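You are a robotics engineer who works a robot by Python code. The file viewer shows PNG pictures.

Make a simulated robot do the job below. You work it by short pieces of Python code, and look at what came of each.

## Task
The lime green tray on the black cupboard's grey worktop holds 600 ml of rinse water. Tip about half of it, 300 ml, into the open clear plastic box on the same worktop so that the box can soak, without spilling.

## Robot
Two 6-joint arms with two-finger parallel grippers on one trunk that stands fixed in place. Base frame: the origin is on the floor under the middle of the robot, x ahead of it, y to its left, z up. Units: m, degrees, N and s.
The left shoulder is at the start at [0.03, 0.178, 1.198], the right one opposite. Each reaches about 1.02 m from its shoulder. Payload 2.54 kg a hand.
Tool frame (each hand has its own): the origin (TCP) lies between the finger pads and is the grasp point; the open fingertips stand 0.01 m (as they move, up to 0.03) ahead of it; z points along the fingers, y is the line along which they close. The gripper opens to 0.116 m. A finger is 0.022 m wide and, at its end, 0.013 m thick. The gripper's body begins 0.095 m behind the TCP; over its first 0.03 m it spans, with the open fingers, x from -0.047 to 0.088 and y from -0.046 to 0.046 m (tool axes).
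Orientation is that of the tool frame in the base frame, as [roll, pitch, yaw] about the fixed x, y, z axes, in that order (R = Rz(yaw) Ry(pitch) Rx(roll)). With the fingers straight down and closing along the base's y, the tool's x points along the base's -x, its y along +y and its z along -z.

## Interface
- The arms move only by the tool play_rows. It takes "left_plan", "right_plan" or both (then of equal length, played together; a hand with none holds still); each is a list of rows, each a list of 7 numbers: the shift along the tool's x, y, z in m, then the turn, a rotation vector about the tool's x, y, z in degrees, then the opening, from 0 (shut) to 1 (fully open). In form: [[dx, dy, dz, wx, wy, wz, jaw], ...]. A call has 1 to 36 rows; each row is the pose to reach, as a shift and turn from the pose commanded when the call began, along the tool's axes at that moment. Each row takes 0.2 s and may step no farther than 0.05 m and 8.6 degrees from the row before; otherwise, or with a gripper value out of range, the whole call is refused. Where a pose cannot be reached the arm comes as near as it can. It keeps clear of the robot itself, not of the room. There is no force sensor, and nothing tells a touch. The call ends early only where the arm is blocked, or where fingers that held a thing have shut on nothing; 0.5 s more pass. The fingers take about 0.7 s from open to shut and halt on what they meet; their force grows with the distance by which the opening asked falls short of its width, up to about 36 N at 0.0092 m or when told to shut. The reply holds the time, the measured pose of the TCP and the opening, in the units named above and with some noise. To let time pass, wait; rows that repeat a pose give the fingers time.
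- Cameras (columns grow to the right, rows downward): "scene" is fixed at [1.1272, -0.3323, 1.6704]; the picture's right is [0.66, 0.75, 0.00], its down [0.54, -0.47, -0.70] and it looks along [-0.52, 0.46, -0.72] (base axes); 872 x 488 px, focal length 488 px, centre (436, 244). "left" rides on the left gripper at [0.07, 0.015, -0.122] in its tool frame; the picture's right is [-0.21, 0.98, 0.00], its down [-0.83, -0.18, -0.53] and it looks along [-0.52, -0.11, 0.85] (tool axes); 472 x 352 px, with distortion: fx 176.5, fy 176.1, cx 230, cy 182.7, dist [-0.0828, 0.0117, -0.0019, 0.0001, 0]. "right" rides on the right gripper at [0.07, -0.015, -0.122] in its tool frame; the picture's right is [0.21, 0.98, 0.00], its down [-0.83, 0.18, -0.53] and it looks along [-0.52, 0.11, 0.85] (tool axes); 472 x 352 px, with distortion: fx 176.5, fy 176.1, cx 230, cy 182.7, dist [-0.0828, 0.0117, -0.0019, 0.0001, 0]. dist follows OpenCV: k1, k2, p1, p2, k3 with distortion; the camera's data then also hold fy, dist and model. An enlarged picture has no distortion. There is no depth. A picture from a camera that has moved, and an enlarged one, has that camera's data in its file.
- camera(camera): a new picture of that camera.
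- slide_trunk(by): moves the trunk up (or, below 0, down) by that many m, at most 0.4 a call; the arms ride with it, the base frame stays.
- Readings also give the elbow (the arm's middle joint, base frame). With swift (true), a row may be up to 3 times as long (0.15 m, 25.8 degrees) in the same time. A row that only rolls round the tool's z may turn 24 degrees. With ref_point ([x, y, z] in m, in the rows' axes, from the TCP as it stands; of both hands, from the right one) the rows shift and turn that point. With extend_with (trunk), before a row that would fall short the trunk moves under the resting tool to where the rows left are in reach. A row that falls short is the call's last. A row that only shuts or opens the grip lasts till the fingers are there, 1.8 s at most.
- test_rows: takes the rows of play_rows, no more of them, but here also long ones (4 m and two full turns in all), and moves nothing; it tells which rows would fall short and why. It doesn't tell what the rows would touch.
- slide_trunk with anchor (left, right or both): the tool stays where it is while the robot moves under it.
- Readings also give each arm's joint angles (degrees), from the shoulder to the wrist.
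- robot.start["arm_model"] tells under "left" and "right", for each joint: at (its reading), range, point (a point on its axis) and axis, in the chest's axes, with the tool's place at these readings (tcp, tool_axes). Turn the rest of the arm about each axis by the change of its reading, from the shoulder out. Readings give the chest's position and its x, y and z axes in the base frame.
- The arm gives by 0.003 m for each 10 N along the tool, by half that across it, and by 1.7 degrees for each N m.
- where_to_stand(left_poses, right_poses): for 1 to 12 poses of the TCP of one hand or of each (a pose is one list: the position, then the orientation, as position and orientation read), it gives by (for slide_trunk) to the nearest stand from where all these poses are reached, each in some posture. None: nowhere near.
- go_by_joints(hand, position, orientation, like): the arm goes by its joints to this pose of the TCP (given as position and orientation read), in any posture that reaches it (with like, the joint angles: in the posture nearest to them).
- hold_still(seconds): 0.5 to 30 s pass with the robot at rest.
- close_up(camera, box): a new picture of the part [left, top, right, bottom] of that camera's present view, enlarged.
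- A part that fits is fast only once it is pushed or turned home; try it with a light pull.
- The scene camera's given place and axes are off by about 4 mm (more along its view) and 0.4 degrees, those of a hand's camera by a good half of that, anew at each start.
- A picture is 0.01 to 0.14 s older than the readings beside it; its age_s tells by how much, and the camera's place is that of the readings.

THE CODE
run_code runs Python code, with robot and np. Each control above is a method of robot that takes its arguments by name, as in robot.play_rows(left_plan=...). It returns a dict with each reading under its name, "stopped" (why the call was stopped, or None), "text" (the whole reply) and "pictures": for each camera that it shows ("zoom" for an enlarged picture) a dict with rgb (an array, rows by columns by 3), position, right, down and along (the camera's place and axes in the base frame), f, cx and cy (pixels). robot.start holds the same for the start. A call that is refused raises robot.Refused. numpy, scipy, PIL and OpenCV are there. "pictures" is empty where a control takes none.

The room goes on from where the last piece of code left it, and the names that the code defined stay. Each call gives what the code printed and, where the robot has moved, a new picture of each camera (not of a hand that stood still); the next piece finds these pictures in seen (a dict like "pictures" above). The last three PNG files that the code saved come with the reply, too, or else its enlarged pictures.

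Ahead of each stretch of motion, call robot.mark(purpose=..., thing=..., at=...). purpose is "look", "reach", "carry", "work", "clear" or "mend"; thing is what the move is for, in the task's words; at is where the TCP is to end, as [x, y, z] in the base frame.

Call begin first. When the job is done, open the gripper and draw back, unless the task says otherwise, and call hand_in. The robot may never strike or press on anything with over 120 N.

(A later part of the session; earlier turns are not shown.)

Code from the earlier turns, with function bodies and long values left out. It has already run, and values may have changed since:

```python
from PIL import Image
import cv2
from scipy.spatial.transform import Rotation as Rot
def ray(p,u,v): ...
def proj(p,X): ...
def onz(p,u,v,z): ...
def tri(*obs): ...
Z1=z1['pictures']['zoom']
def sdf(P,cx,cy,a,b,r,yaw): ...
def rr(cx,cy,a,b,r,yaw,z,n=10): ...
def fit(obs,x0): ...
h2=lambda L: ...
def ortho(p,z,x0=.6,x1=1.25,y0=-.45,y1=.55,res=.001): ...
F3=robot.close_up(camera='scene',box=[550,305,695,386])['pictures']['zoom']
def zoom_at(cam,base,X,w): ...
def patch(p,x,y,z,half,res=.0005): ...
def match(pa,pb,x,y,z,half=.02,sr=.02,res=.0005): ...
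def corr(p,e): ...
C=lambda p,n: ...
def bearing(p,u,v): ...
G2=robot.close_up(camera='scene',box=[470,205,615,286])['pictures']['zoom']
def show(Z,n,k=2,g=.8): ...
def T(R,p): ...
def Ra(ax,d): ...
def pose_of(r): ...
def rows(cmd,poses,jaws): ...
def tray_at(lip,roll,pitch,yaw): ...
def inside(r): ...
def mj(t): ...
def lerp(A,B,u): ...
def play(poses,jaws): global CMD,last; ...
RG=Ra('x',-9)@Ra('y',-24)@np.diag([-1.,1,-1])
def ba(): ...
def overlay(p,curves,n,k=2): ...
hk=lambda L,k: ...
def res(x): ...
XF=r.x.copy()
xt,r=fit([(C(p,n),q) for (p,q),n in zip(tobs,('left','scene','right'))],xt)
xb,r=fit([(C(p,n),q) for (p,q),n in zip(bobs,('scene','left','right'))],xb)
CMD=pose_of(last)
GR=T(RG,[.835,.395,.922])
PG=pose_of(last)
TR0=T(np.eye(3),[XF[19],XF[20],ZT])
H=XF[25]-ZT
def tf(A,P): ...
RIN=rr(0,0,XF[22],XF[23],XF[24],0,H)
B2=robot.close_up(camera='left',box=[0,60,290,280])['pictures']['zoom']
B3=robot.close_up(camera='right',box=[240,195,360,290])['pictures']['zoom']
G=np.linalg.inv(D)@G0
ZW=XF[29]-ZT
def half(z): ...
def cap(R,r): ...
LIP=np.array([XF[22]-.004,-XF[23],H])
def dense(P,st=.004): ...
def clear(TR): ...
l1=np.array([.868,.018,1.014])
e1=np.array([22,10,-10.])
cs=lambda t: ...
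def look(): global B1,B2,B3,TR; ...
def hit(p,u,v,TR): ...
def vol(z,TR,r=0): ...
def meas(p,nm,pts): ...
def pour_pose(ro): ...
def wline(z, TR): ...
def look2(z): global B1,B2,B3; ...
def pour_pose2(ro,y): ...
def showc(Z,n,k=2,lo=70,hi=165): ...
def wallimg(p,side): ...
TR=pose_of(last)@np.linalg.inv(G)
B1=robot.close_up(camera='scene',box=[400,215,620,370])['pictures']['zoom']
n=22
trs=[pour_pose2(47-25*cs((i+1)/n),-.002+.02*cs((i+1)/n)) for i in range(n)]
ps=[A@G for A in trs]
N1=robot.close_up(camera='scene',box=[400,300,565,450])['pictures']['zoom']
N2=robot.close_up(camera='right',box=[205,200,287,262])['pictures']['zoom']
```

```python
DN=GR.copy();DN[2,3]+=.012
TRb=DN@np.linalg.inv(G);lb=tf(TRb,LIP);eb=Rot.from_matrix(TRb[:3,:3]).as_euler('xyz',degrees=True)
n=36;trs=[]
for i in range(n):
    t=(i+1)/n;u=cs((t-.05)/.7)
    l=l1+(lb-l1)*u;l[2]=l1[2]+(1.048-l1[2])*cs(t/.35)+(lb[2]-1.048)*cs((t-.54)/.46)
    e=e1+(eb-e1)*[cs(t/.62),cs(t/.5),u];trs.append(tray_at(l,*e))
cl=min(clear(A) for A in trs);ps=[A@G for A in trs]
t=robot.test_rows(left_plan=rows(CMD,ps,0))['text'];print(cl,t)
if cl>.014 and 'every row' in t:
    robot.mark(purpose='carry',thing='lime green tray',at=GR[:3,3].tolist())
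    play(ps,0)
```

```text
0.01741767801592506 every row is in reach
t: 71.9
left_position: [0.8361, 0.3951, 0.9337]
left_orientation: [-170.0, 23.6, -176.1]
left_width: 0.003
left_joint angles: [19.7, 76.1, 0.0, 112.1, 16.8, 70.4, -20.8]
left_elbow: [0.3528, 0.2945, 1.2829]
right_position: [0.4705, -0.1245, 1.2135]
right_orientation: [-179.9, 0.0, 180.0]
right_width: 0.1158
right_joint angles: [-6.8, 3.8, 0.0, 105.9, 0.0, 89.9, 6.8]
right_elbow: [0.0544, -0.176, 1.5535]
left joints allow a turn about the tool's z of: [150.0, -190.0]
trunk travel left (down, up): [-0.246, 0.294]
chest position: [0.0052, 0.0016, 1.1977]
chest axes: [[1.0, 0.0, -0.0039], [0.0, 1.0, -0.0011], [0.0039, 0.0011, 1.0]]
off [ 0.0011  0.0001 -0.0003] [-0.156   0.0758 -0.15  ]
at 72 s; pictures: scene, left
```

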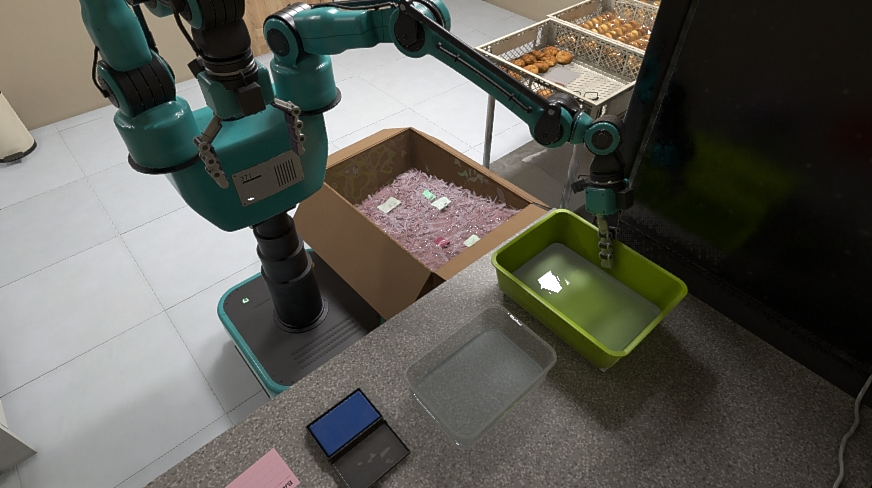

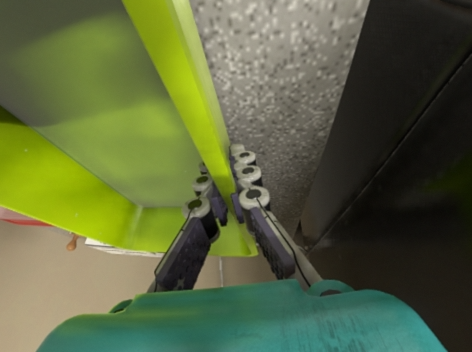

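```python
robot.mark(purpose='carry',thing='lime green tray',at=GR[:3,3].tolist())
r=play([lerp(CMD,GR,cs((i+1)/5)) for i in range(5)],0)
if r['stopped'] is None and abs(r['left_position'][2]-PG[2,3])<.0025:
    OUT=T(Ra('x',-3)@Ra('y',-12)@np.diag([-1.,1,-1]),[.66,.34,1.15])
    robot.mark(purpose='clear',thing='lime green tray',at=OUT[:3,3].tolist())
    p0=GR[:3,3];p1=p0-.13*RG[:,2];p2=p0-.19*RG[:,2];p3=OUT[:3,3];ps=[GR];n=14
    for i in range(n):
        u=cs((i+1)/n);P=lerp(GR,OUT,cs((u-.3)/.7))
        P[:3,3]=(1-u)**3*p0+3*u*(1-u)**2*p1+3*u*u*(1-u)*p2+u**3*p3;ps.append(P)
    play(ps,.42)
    K1=robot.close_up(camera='scene',box=[380,200,720,470])['pictures']['zoom']
    K2=robot.close_up(camera='scene',box=[470,205,615,286])['pictures']['zoom']
    K3=robot.close_up(camera='right',box=[185,170,315,275])['pictures']['zoom']
    overlay(C(K1,'scene'),[(rr(*xt),(255,0,0)),(rr(*xb),(255,0,0))],'a',2);show(K2,'b');show(K3,'c',3,1)
```

```text
t: 73.2
left_position: [0.8362, 0.395, 0.9223]
left_orientation: [-169.9, 23.7, -176.1]
left_width: 0.003
left_joint angles: [19.8, 77.6, 0.0, 112.8, 17.0, 70.3, -20.9]
left_elbow: [0.357, 0.2951, 1.2751]
right_position: [0.4705, -0.1245, 1.2135]
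right_orientation: [-179.9, 0.0, 180.0]
right_width: 0.1158
right_joint angles: [-6.8, 3.8, 0.0, 105.9, 0.0, 89.9, 6.8]
right_elbow: [0.0544, -0.176, 1.5535]
left joints allow a turn about the tool's z of: [150.0, -190.0]
trunk travel left (down, up): [-0.246, 0.294]
chest position: [0.0052, 0.0016, 1.1977]
chest axes: [[1.0, 0.0, -0.0039], [0.0, 1.0, -0.0011], [0.0039, 0.0011, 1.0]]
off [0.0012 0.     0.0003] [-0.2404 -0.0303 -0.1903]
t: 77.1
left_position: [0.6605, 0.3389, 1.1495]
left_orientation: [-176.8, 12.2, -179.5]
left_width: 0.0486
left_joint angles: [16.8, 32.7, 0.0, 108.6, 6.6, 79.0, -17.3]
left_elbow: [0.2122, 0.2351, 1.4952]
right_position: [0.4698, -0.1262, 1.2138]
right_orientation: [180.0, 0.0, 180.0]
right_width: 0.1158
right_joint angles: [-6.8, 4.1, 0.0, 105.9, 0.0, 89.9, 6.8]
right_elbow: [0.053, -0.1739, 1.5518]
left joints allow a turn about the tool's z of: [150.0, -190.0]
trunk travel left (down, up): [-0.246, 0.294]
chest position: [0.0028, 0.0007, 1.1974]
chest axes: [[1.0, 0.0, -0.0028], [0.0, 1.0, -0.0006], [0.0028, 0.0006, 1.0]]
off [ 0.0005 -0.0011 -0.0005] [-0.128  -0.218  -0.1652]
at 77 s; pictures: scene, left, a.png, b.png, c.png
```

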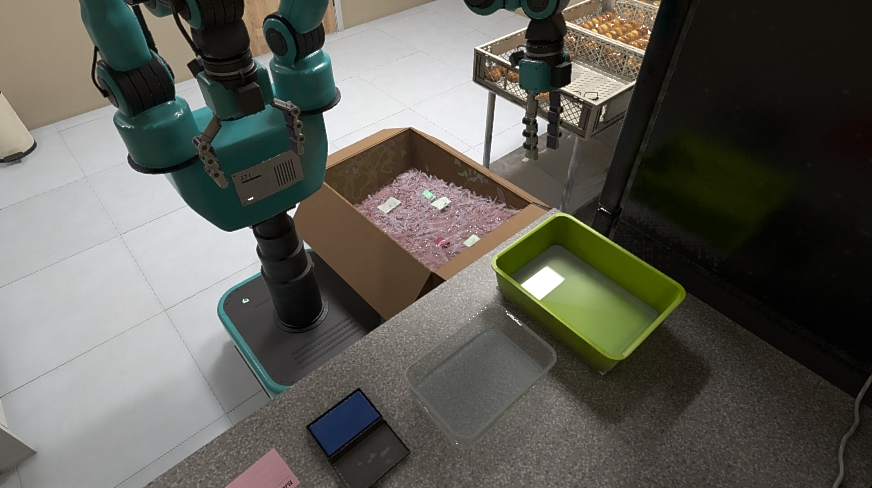

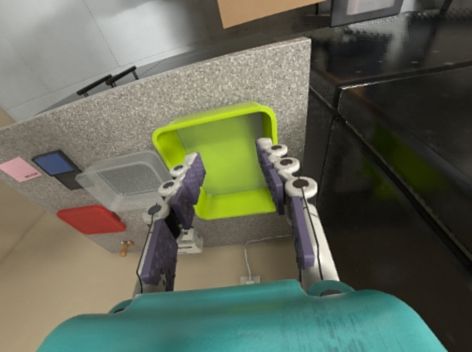

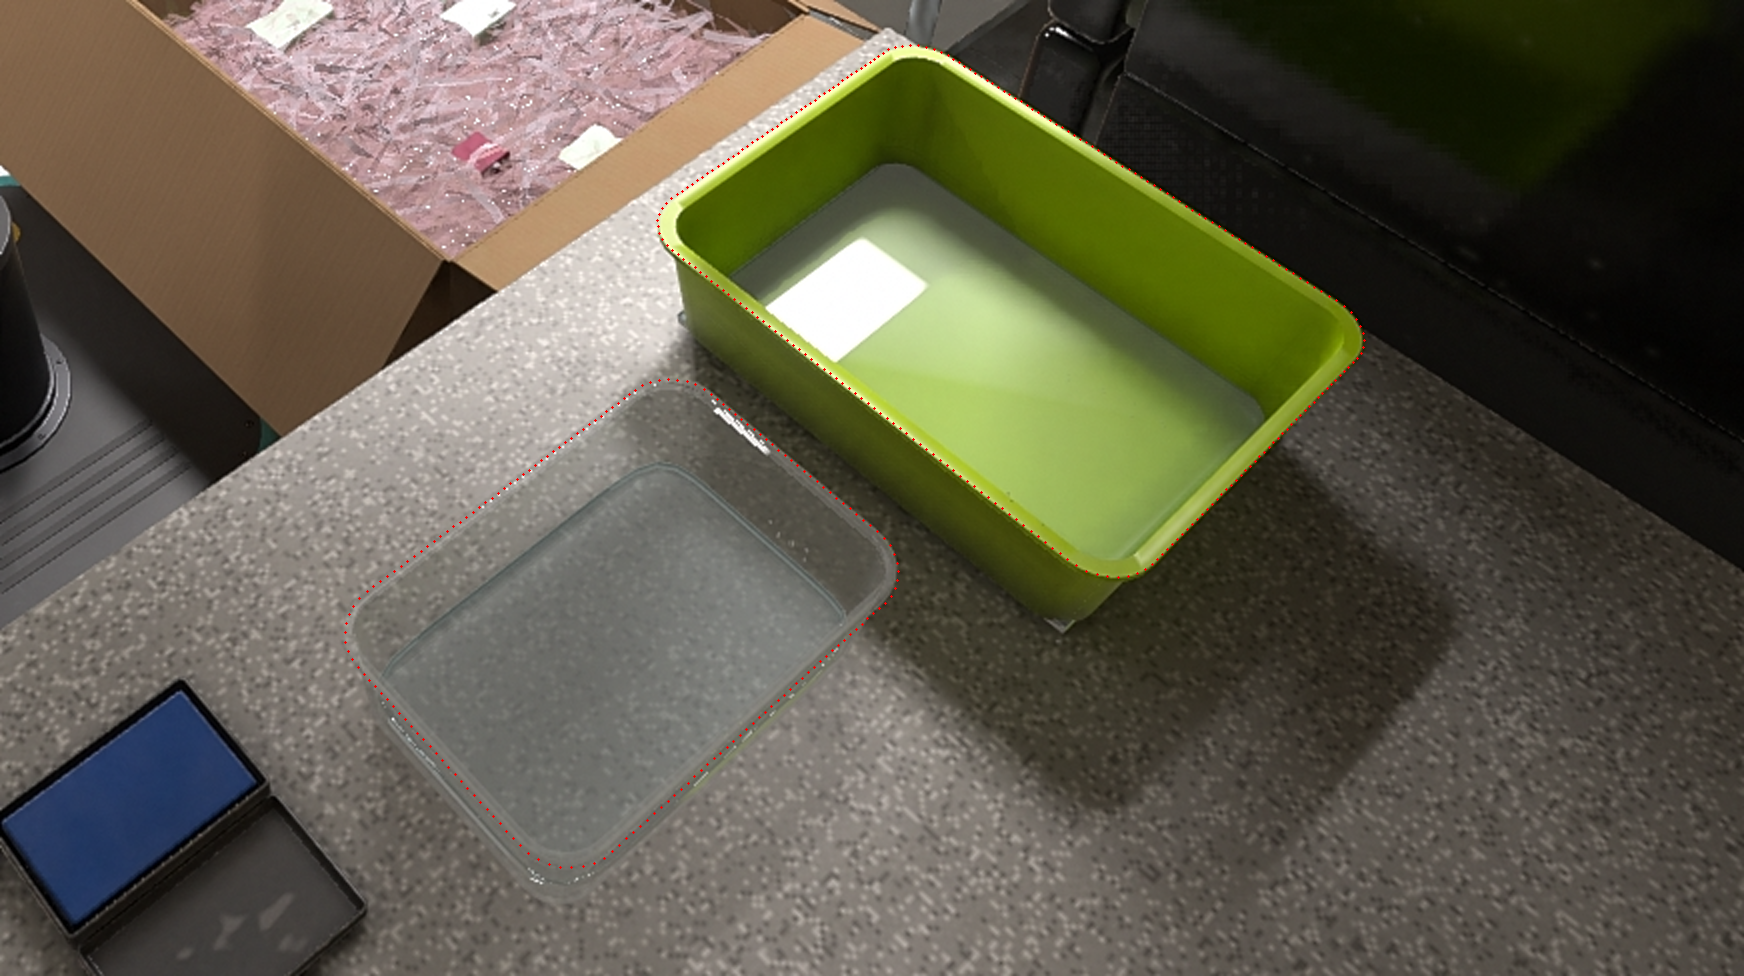

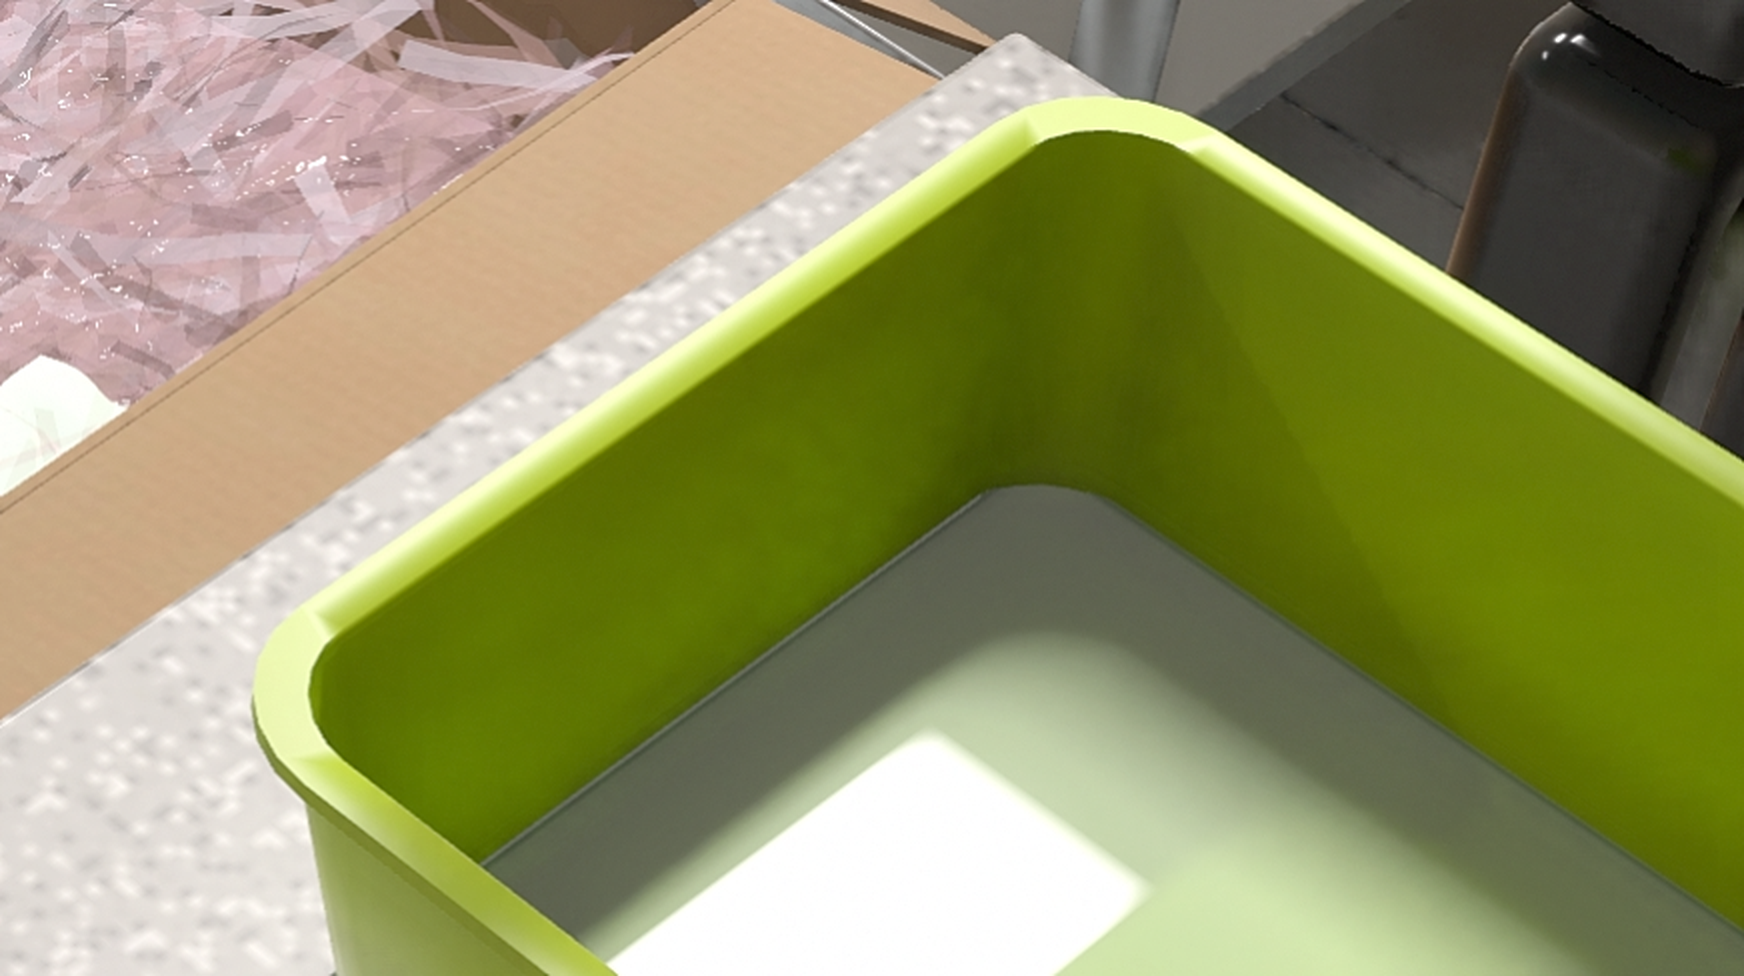

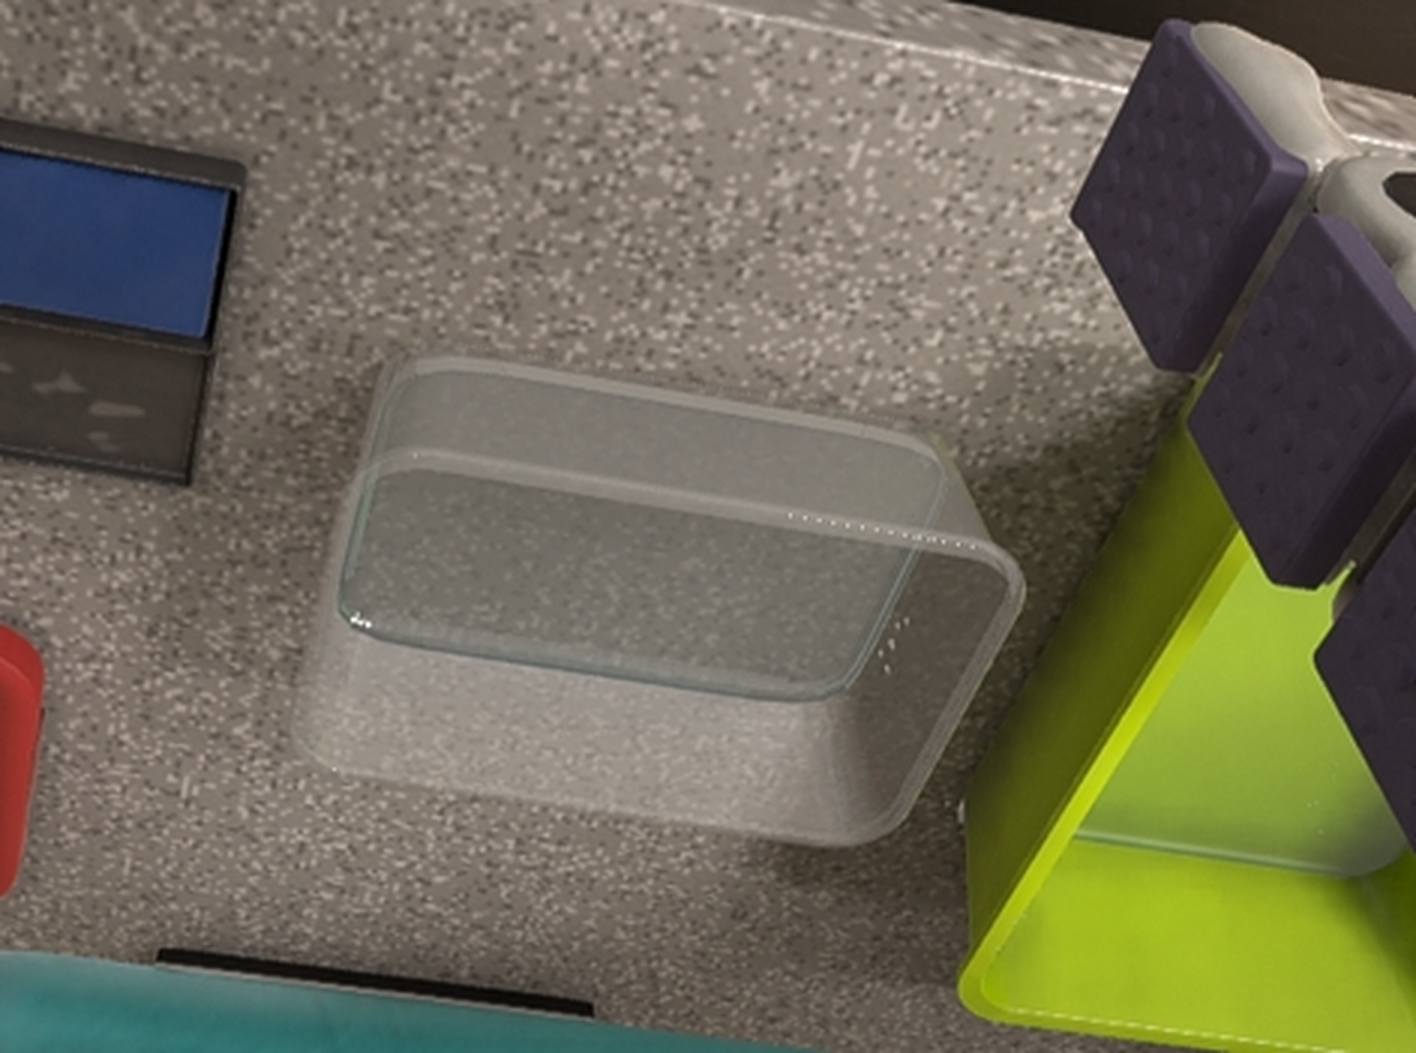

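```python
g,k=C(G2,'scene'),C(K2,'scene')
sh=np.mean([onz(k,*h2([b])[0],XF[25])-onz(g,*h2([a])[0],XF[25]) for a,b in[((1110,126),(1110,130)),((307,683),(310,690)),((1190,147),(1190,152))]],0);print(sh)
TRn=TR0.copy();TRn[:3,3]+=sh
z0=np.array([hit(g,u,v,TR0)[2] for u,v in h2([(470,847),(985,463),(1110,470),(1743,905)])])
z1_=np.array([hit(k,u,v,TRn)[2] for u,v in h2([(482,862),(985,492),(1105,499),(1743,933)])])
print(z0,z1_,(z0-z1_).mean()*4*np.prod(half(ZW-.003))*1e6,'ml')
```

```text
[ 0.001  -0.0009  0.    ]
[0.8832 0.8851 0.8852 0.884 ] [0.879  0.8793 0.8798 0.8798] 257.7066514956727 ml
at 77 s; pictures: none, as the robot has not moved
```

```python
K4=robot.close_up(camera='scene',box=[550,305,695,386])['pictures']['zoom']
K5=robot.close_up(camera='scene',box=[470,190,710,390])['pictures']['zoom']
def twall(p,side,s0,s1):
    zs=np.arange(H+.02,-.005,-.0001);ss=np.linspace(s0,s1,150);Z_,S_=np.meshgrid(zs,ss,indexing='ij');a,b=half(Z_)
    P=np.c_[-a.ravel(),S_.ravel(),Z_.ravel()] if side=='near' else np.c_[S_.ravel(),b.ravel(),Z_.ravel()]
    uv=proj(C(p,'scene'),tf(TR0,P)).astype(np.float32)
    im=cv2.remap(p['rgb'],uv[:,0].reshape(Z_.shape),uv[:,1].reshape(Z_.shape),cv2.INTER_CUBIC).astype(float)
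    pr=im.mean(1);from scipy.ndimage import gaussian_filter1d as gf
    dg=gf(pr[:,1],3,order=1);db=gf(pr[:,2],3,order=1)
    m=(zs>H-.005)&(zs<H+.004);zr=zs[m][dg[m].argmin()];m=(zs>.005)&(zs<.022);zw=zs[m][db[m].argmax()]
    return im.astype(np.uint8),zr,zw
ims=[]
for side,s0,s1 in(('near',-.04,.01),('near',.02,.07),('left',-.1,-.06),('left',-.05,0)):
    a=twall(G2,side,s0,s1);b=twall(K2,side,s0,s1);ims+=[a[0],b[0]]
    print(side,np.array([a[1],b[1],a[2],b[2]]),'drop',round((a[2]-b[2])-(a[1]-b[1]),4))
Image.fromarray(np.hstack(ims)).save('a.png')
Image.fromarray(np.hstack([cv2.resize(p['rgb'][360:440,270:360],None,fx=9,fy=9,interpolation=cv2.INTER_CUBIC) for p in(F3,K4)])).save('b.png')
Image.fromarray(np.hstack([cv2.resize(p['rgb'][170:290,195:395],None,fx=4,fy=4,interpolation=cv2.INTER_CUBIC) for p in(Z1,K5)])).save('c.png')
```

```text
near [0.0845 0.0828 0.016  0.0085] drop 0.0058
near [0.0844 0.083  0.0159 0.0087] drop 0.0058
left [0.0849 0.0842 0.0148 0.0102] drop 0.0039
left [0.0849 0.0843 0.0146 0.0102] drop 0.0038
at 77 s; pictures: a.png, b.png, c.png
```

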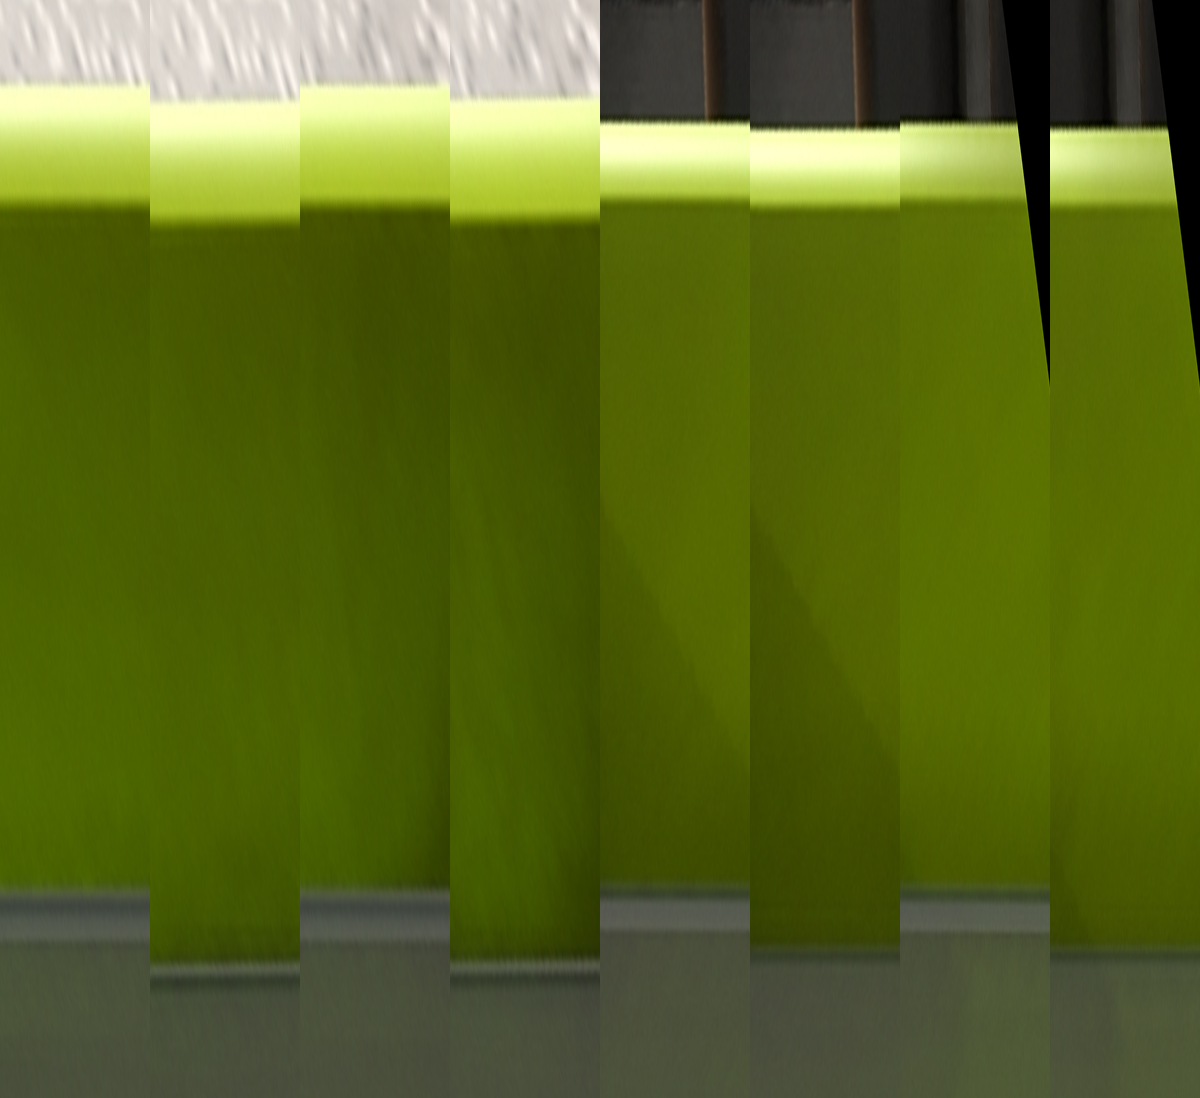

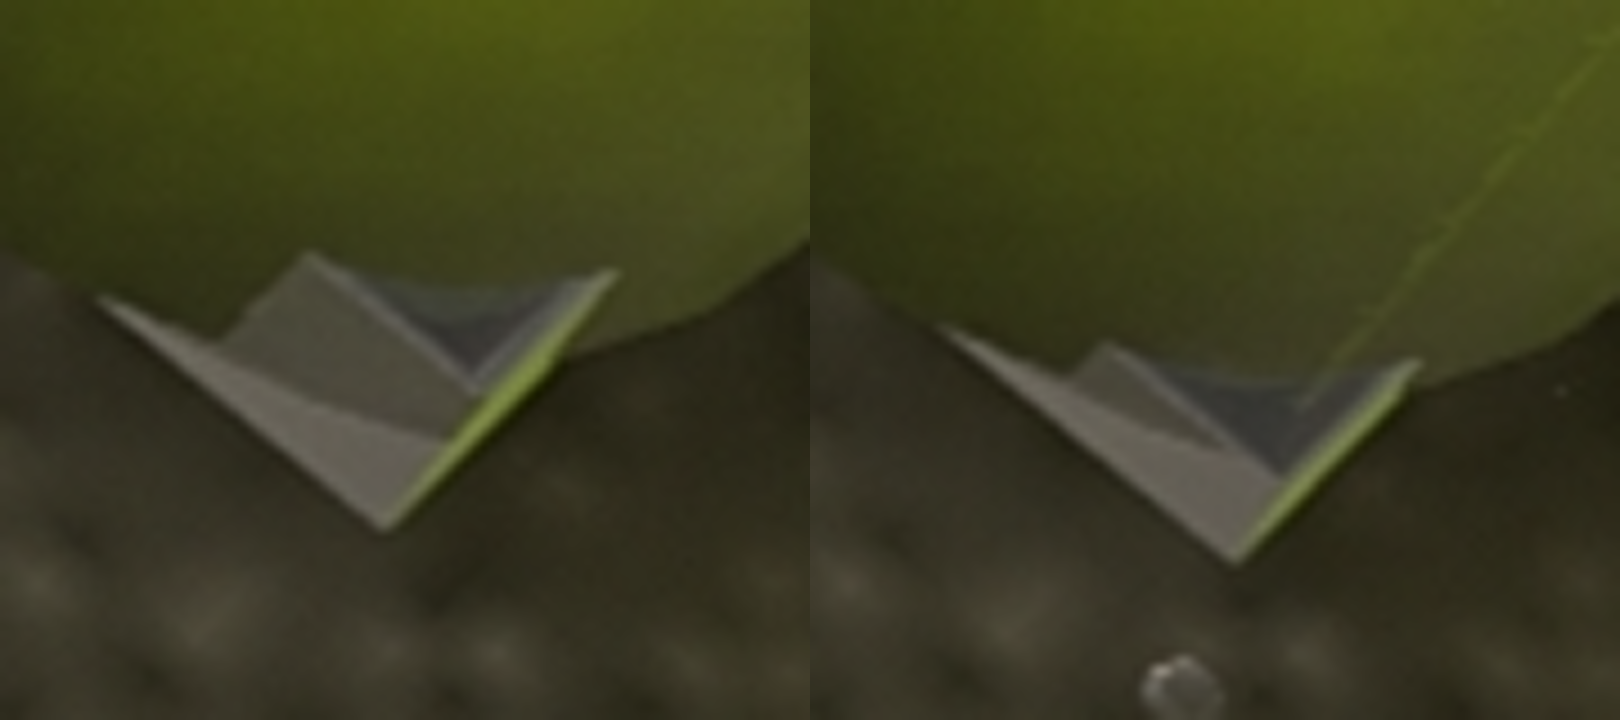

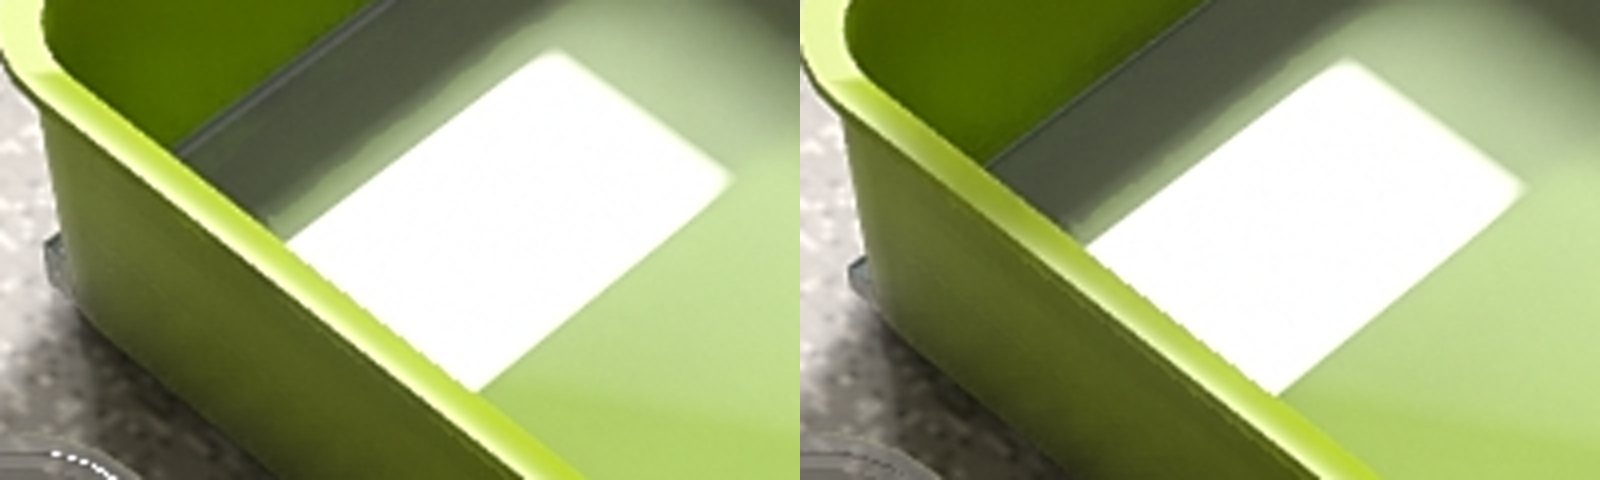

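```python
cF=C(F3,'scene');X=np.array([.9805,.1878,.8849])
for dr in(0,.08,.15):
    d=(proj(cF,X+np.array([-dr,dr,-1])*.001)-proj(cF,X))[0]*9;mm=np.dot(d,[-48,55])/d.dot(d);print(dr,d,mm,mm*4*np.prod(half(ZW-.003))*1e3)
K6=robot.close_up(camera='scene',box=[500,320,660,410])['pictures']['zoom'];show(K6,'a',2,.7)
```

```text
0 [-7.3845 15.5184] 4.089939000271686 214.65381225536677
0.08 [-7.9737 12.4449] 4.885248822745078 256.3943578494972
0.15 [-8.4892  9.756 ] 5.644754182093827 296.25576429144206
at 77 s; pictures: a.png
```

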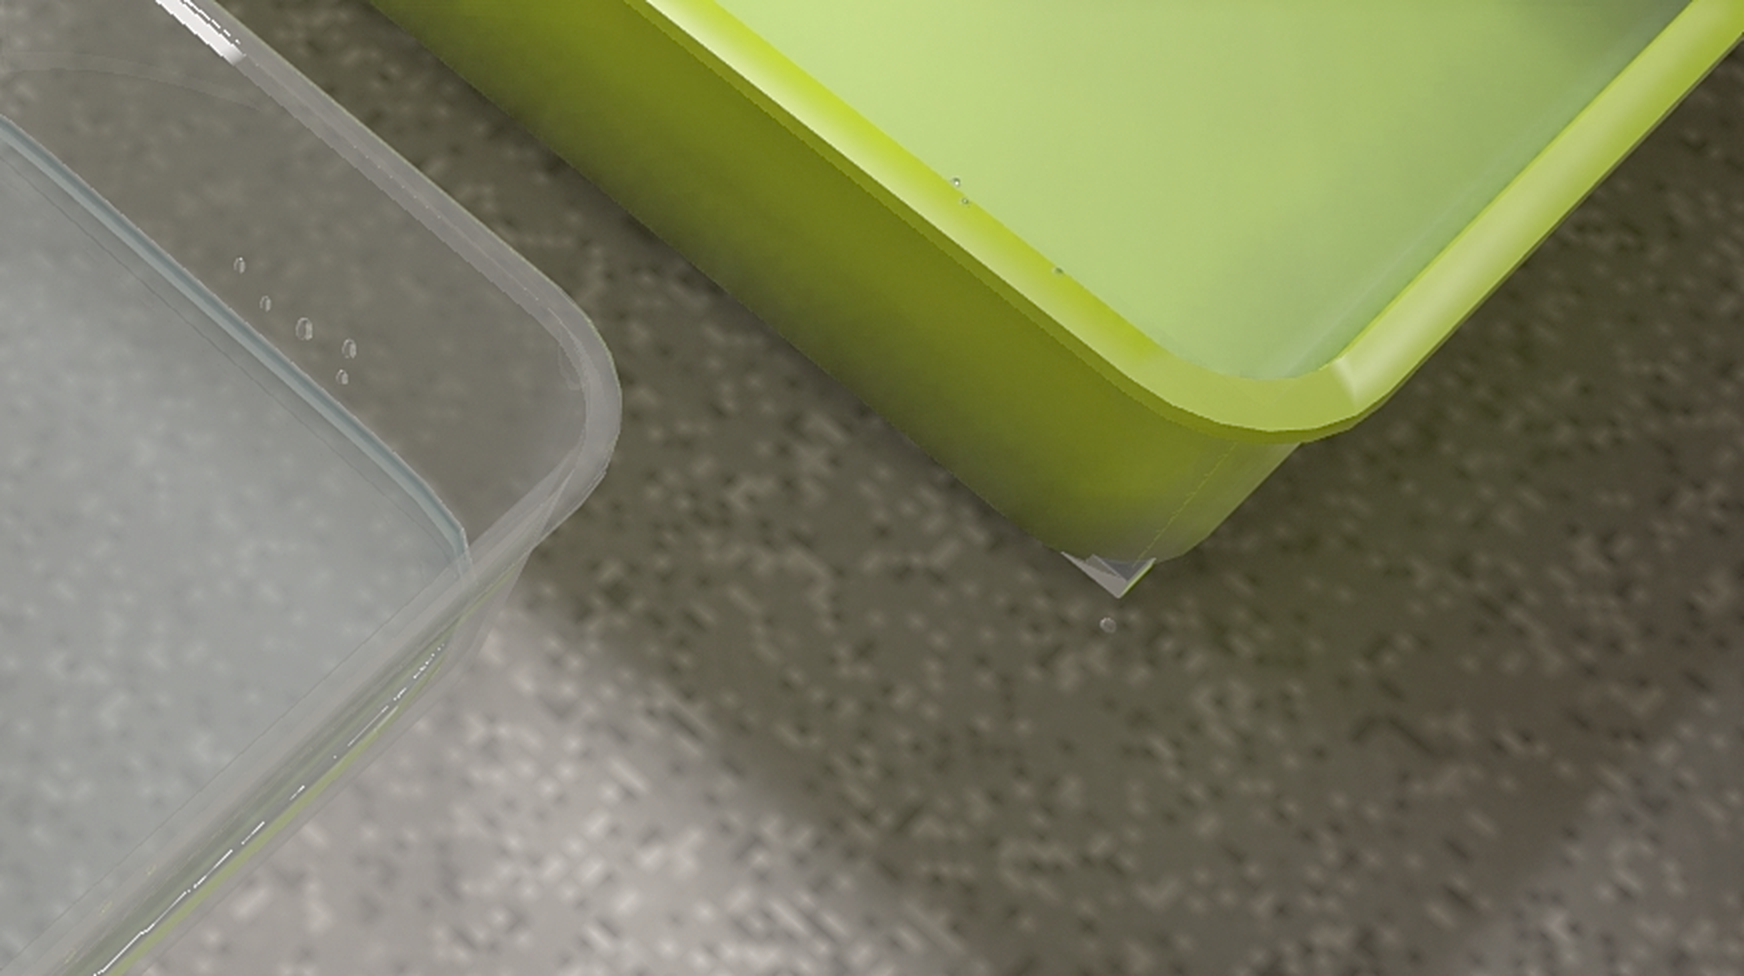

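Request:
hand_in()

```text
Handed in.
```

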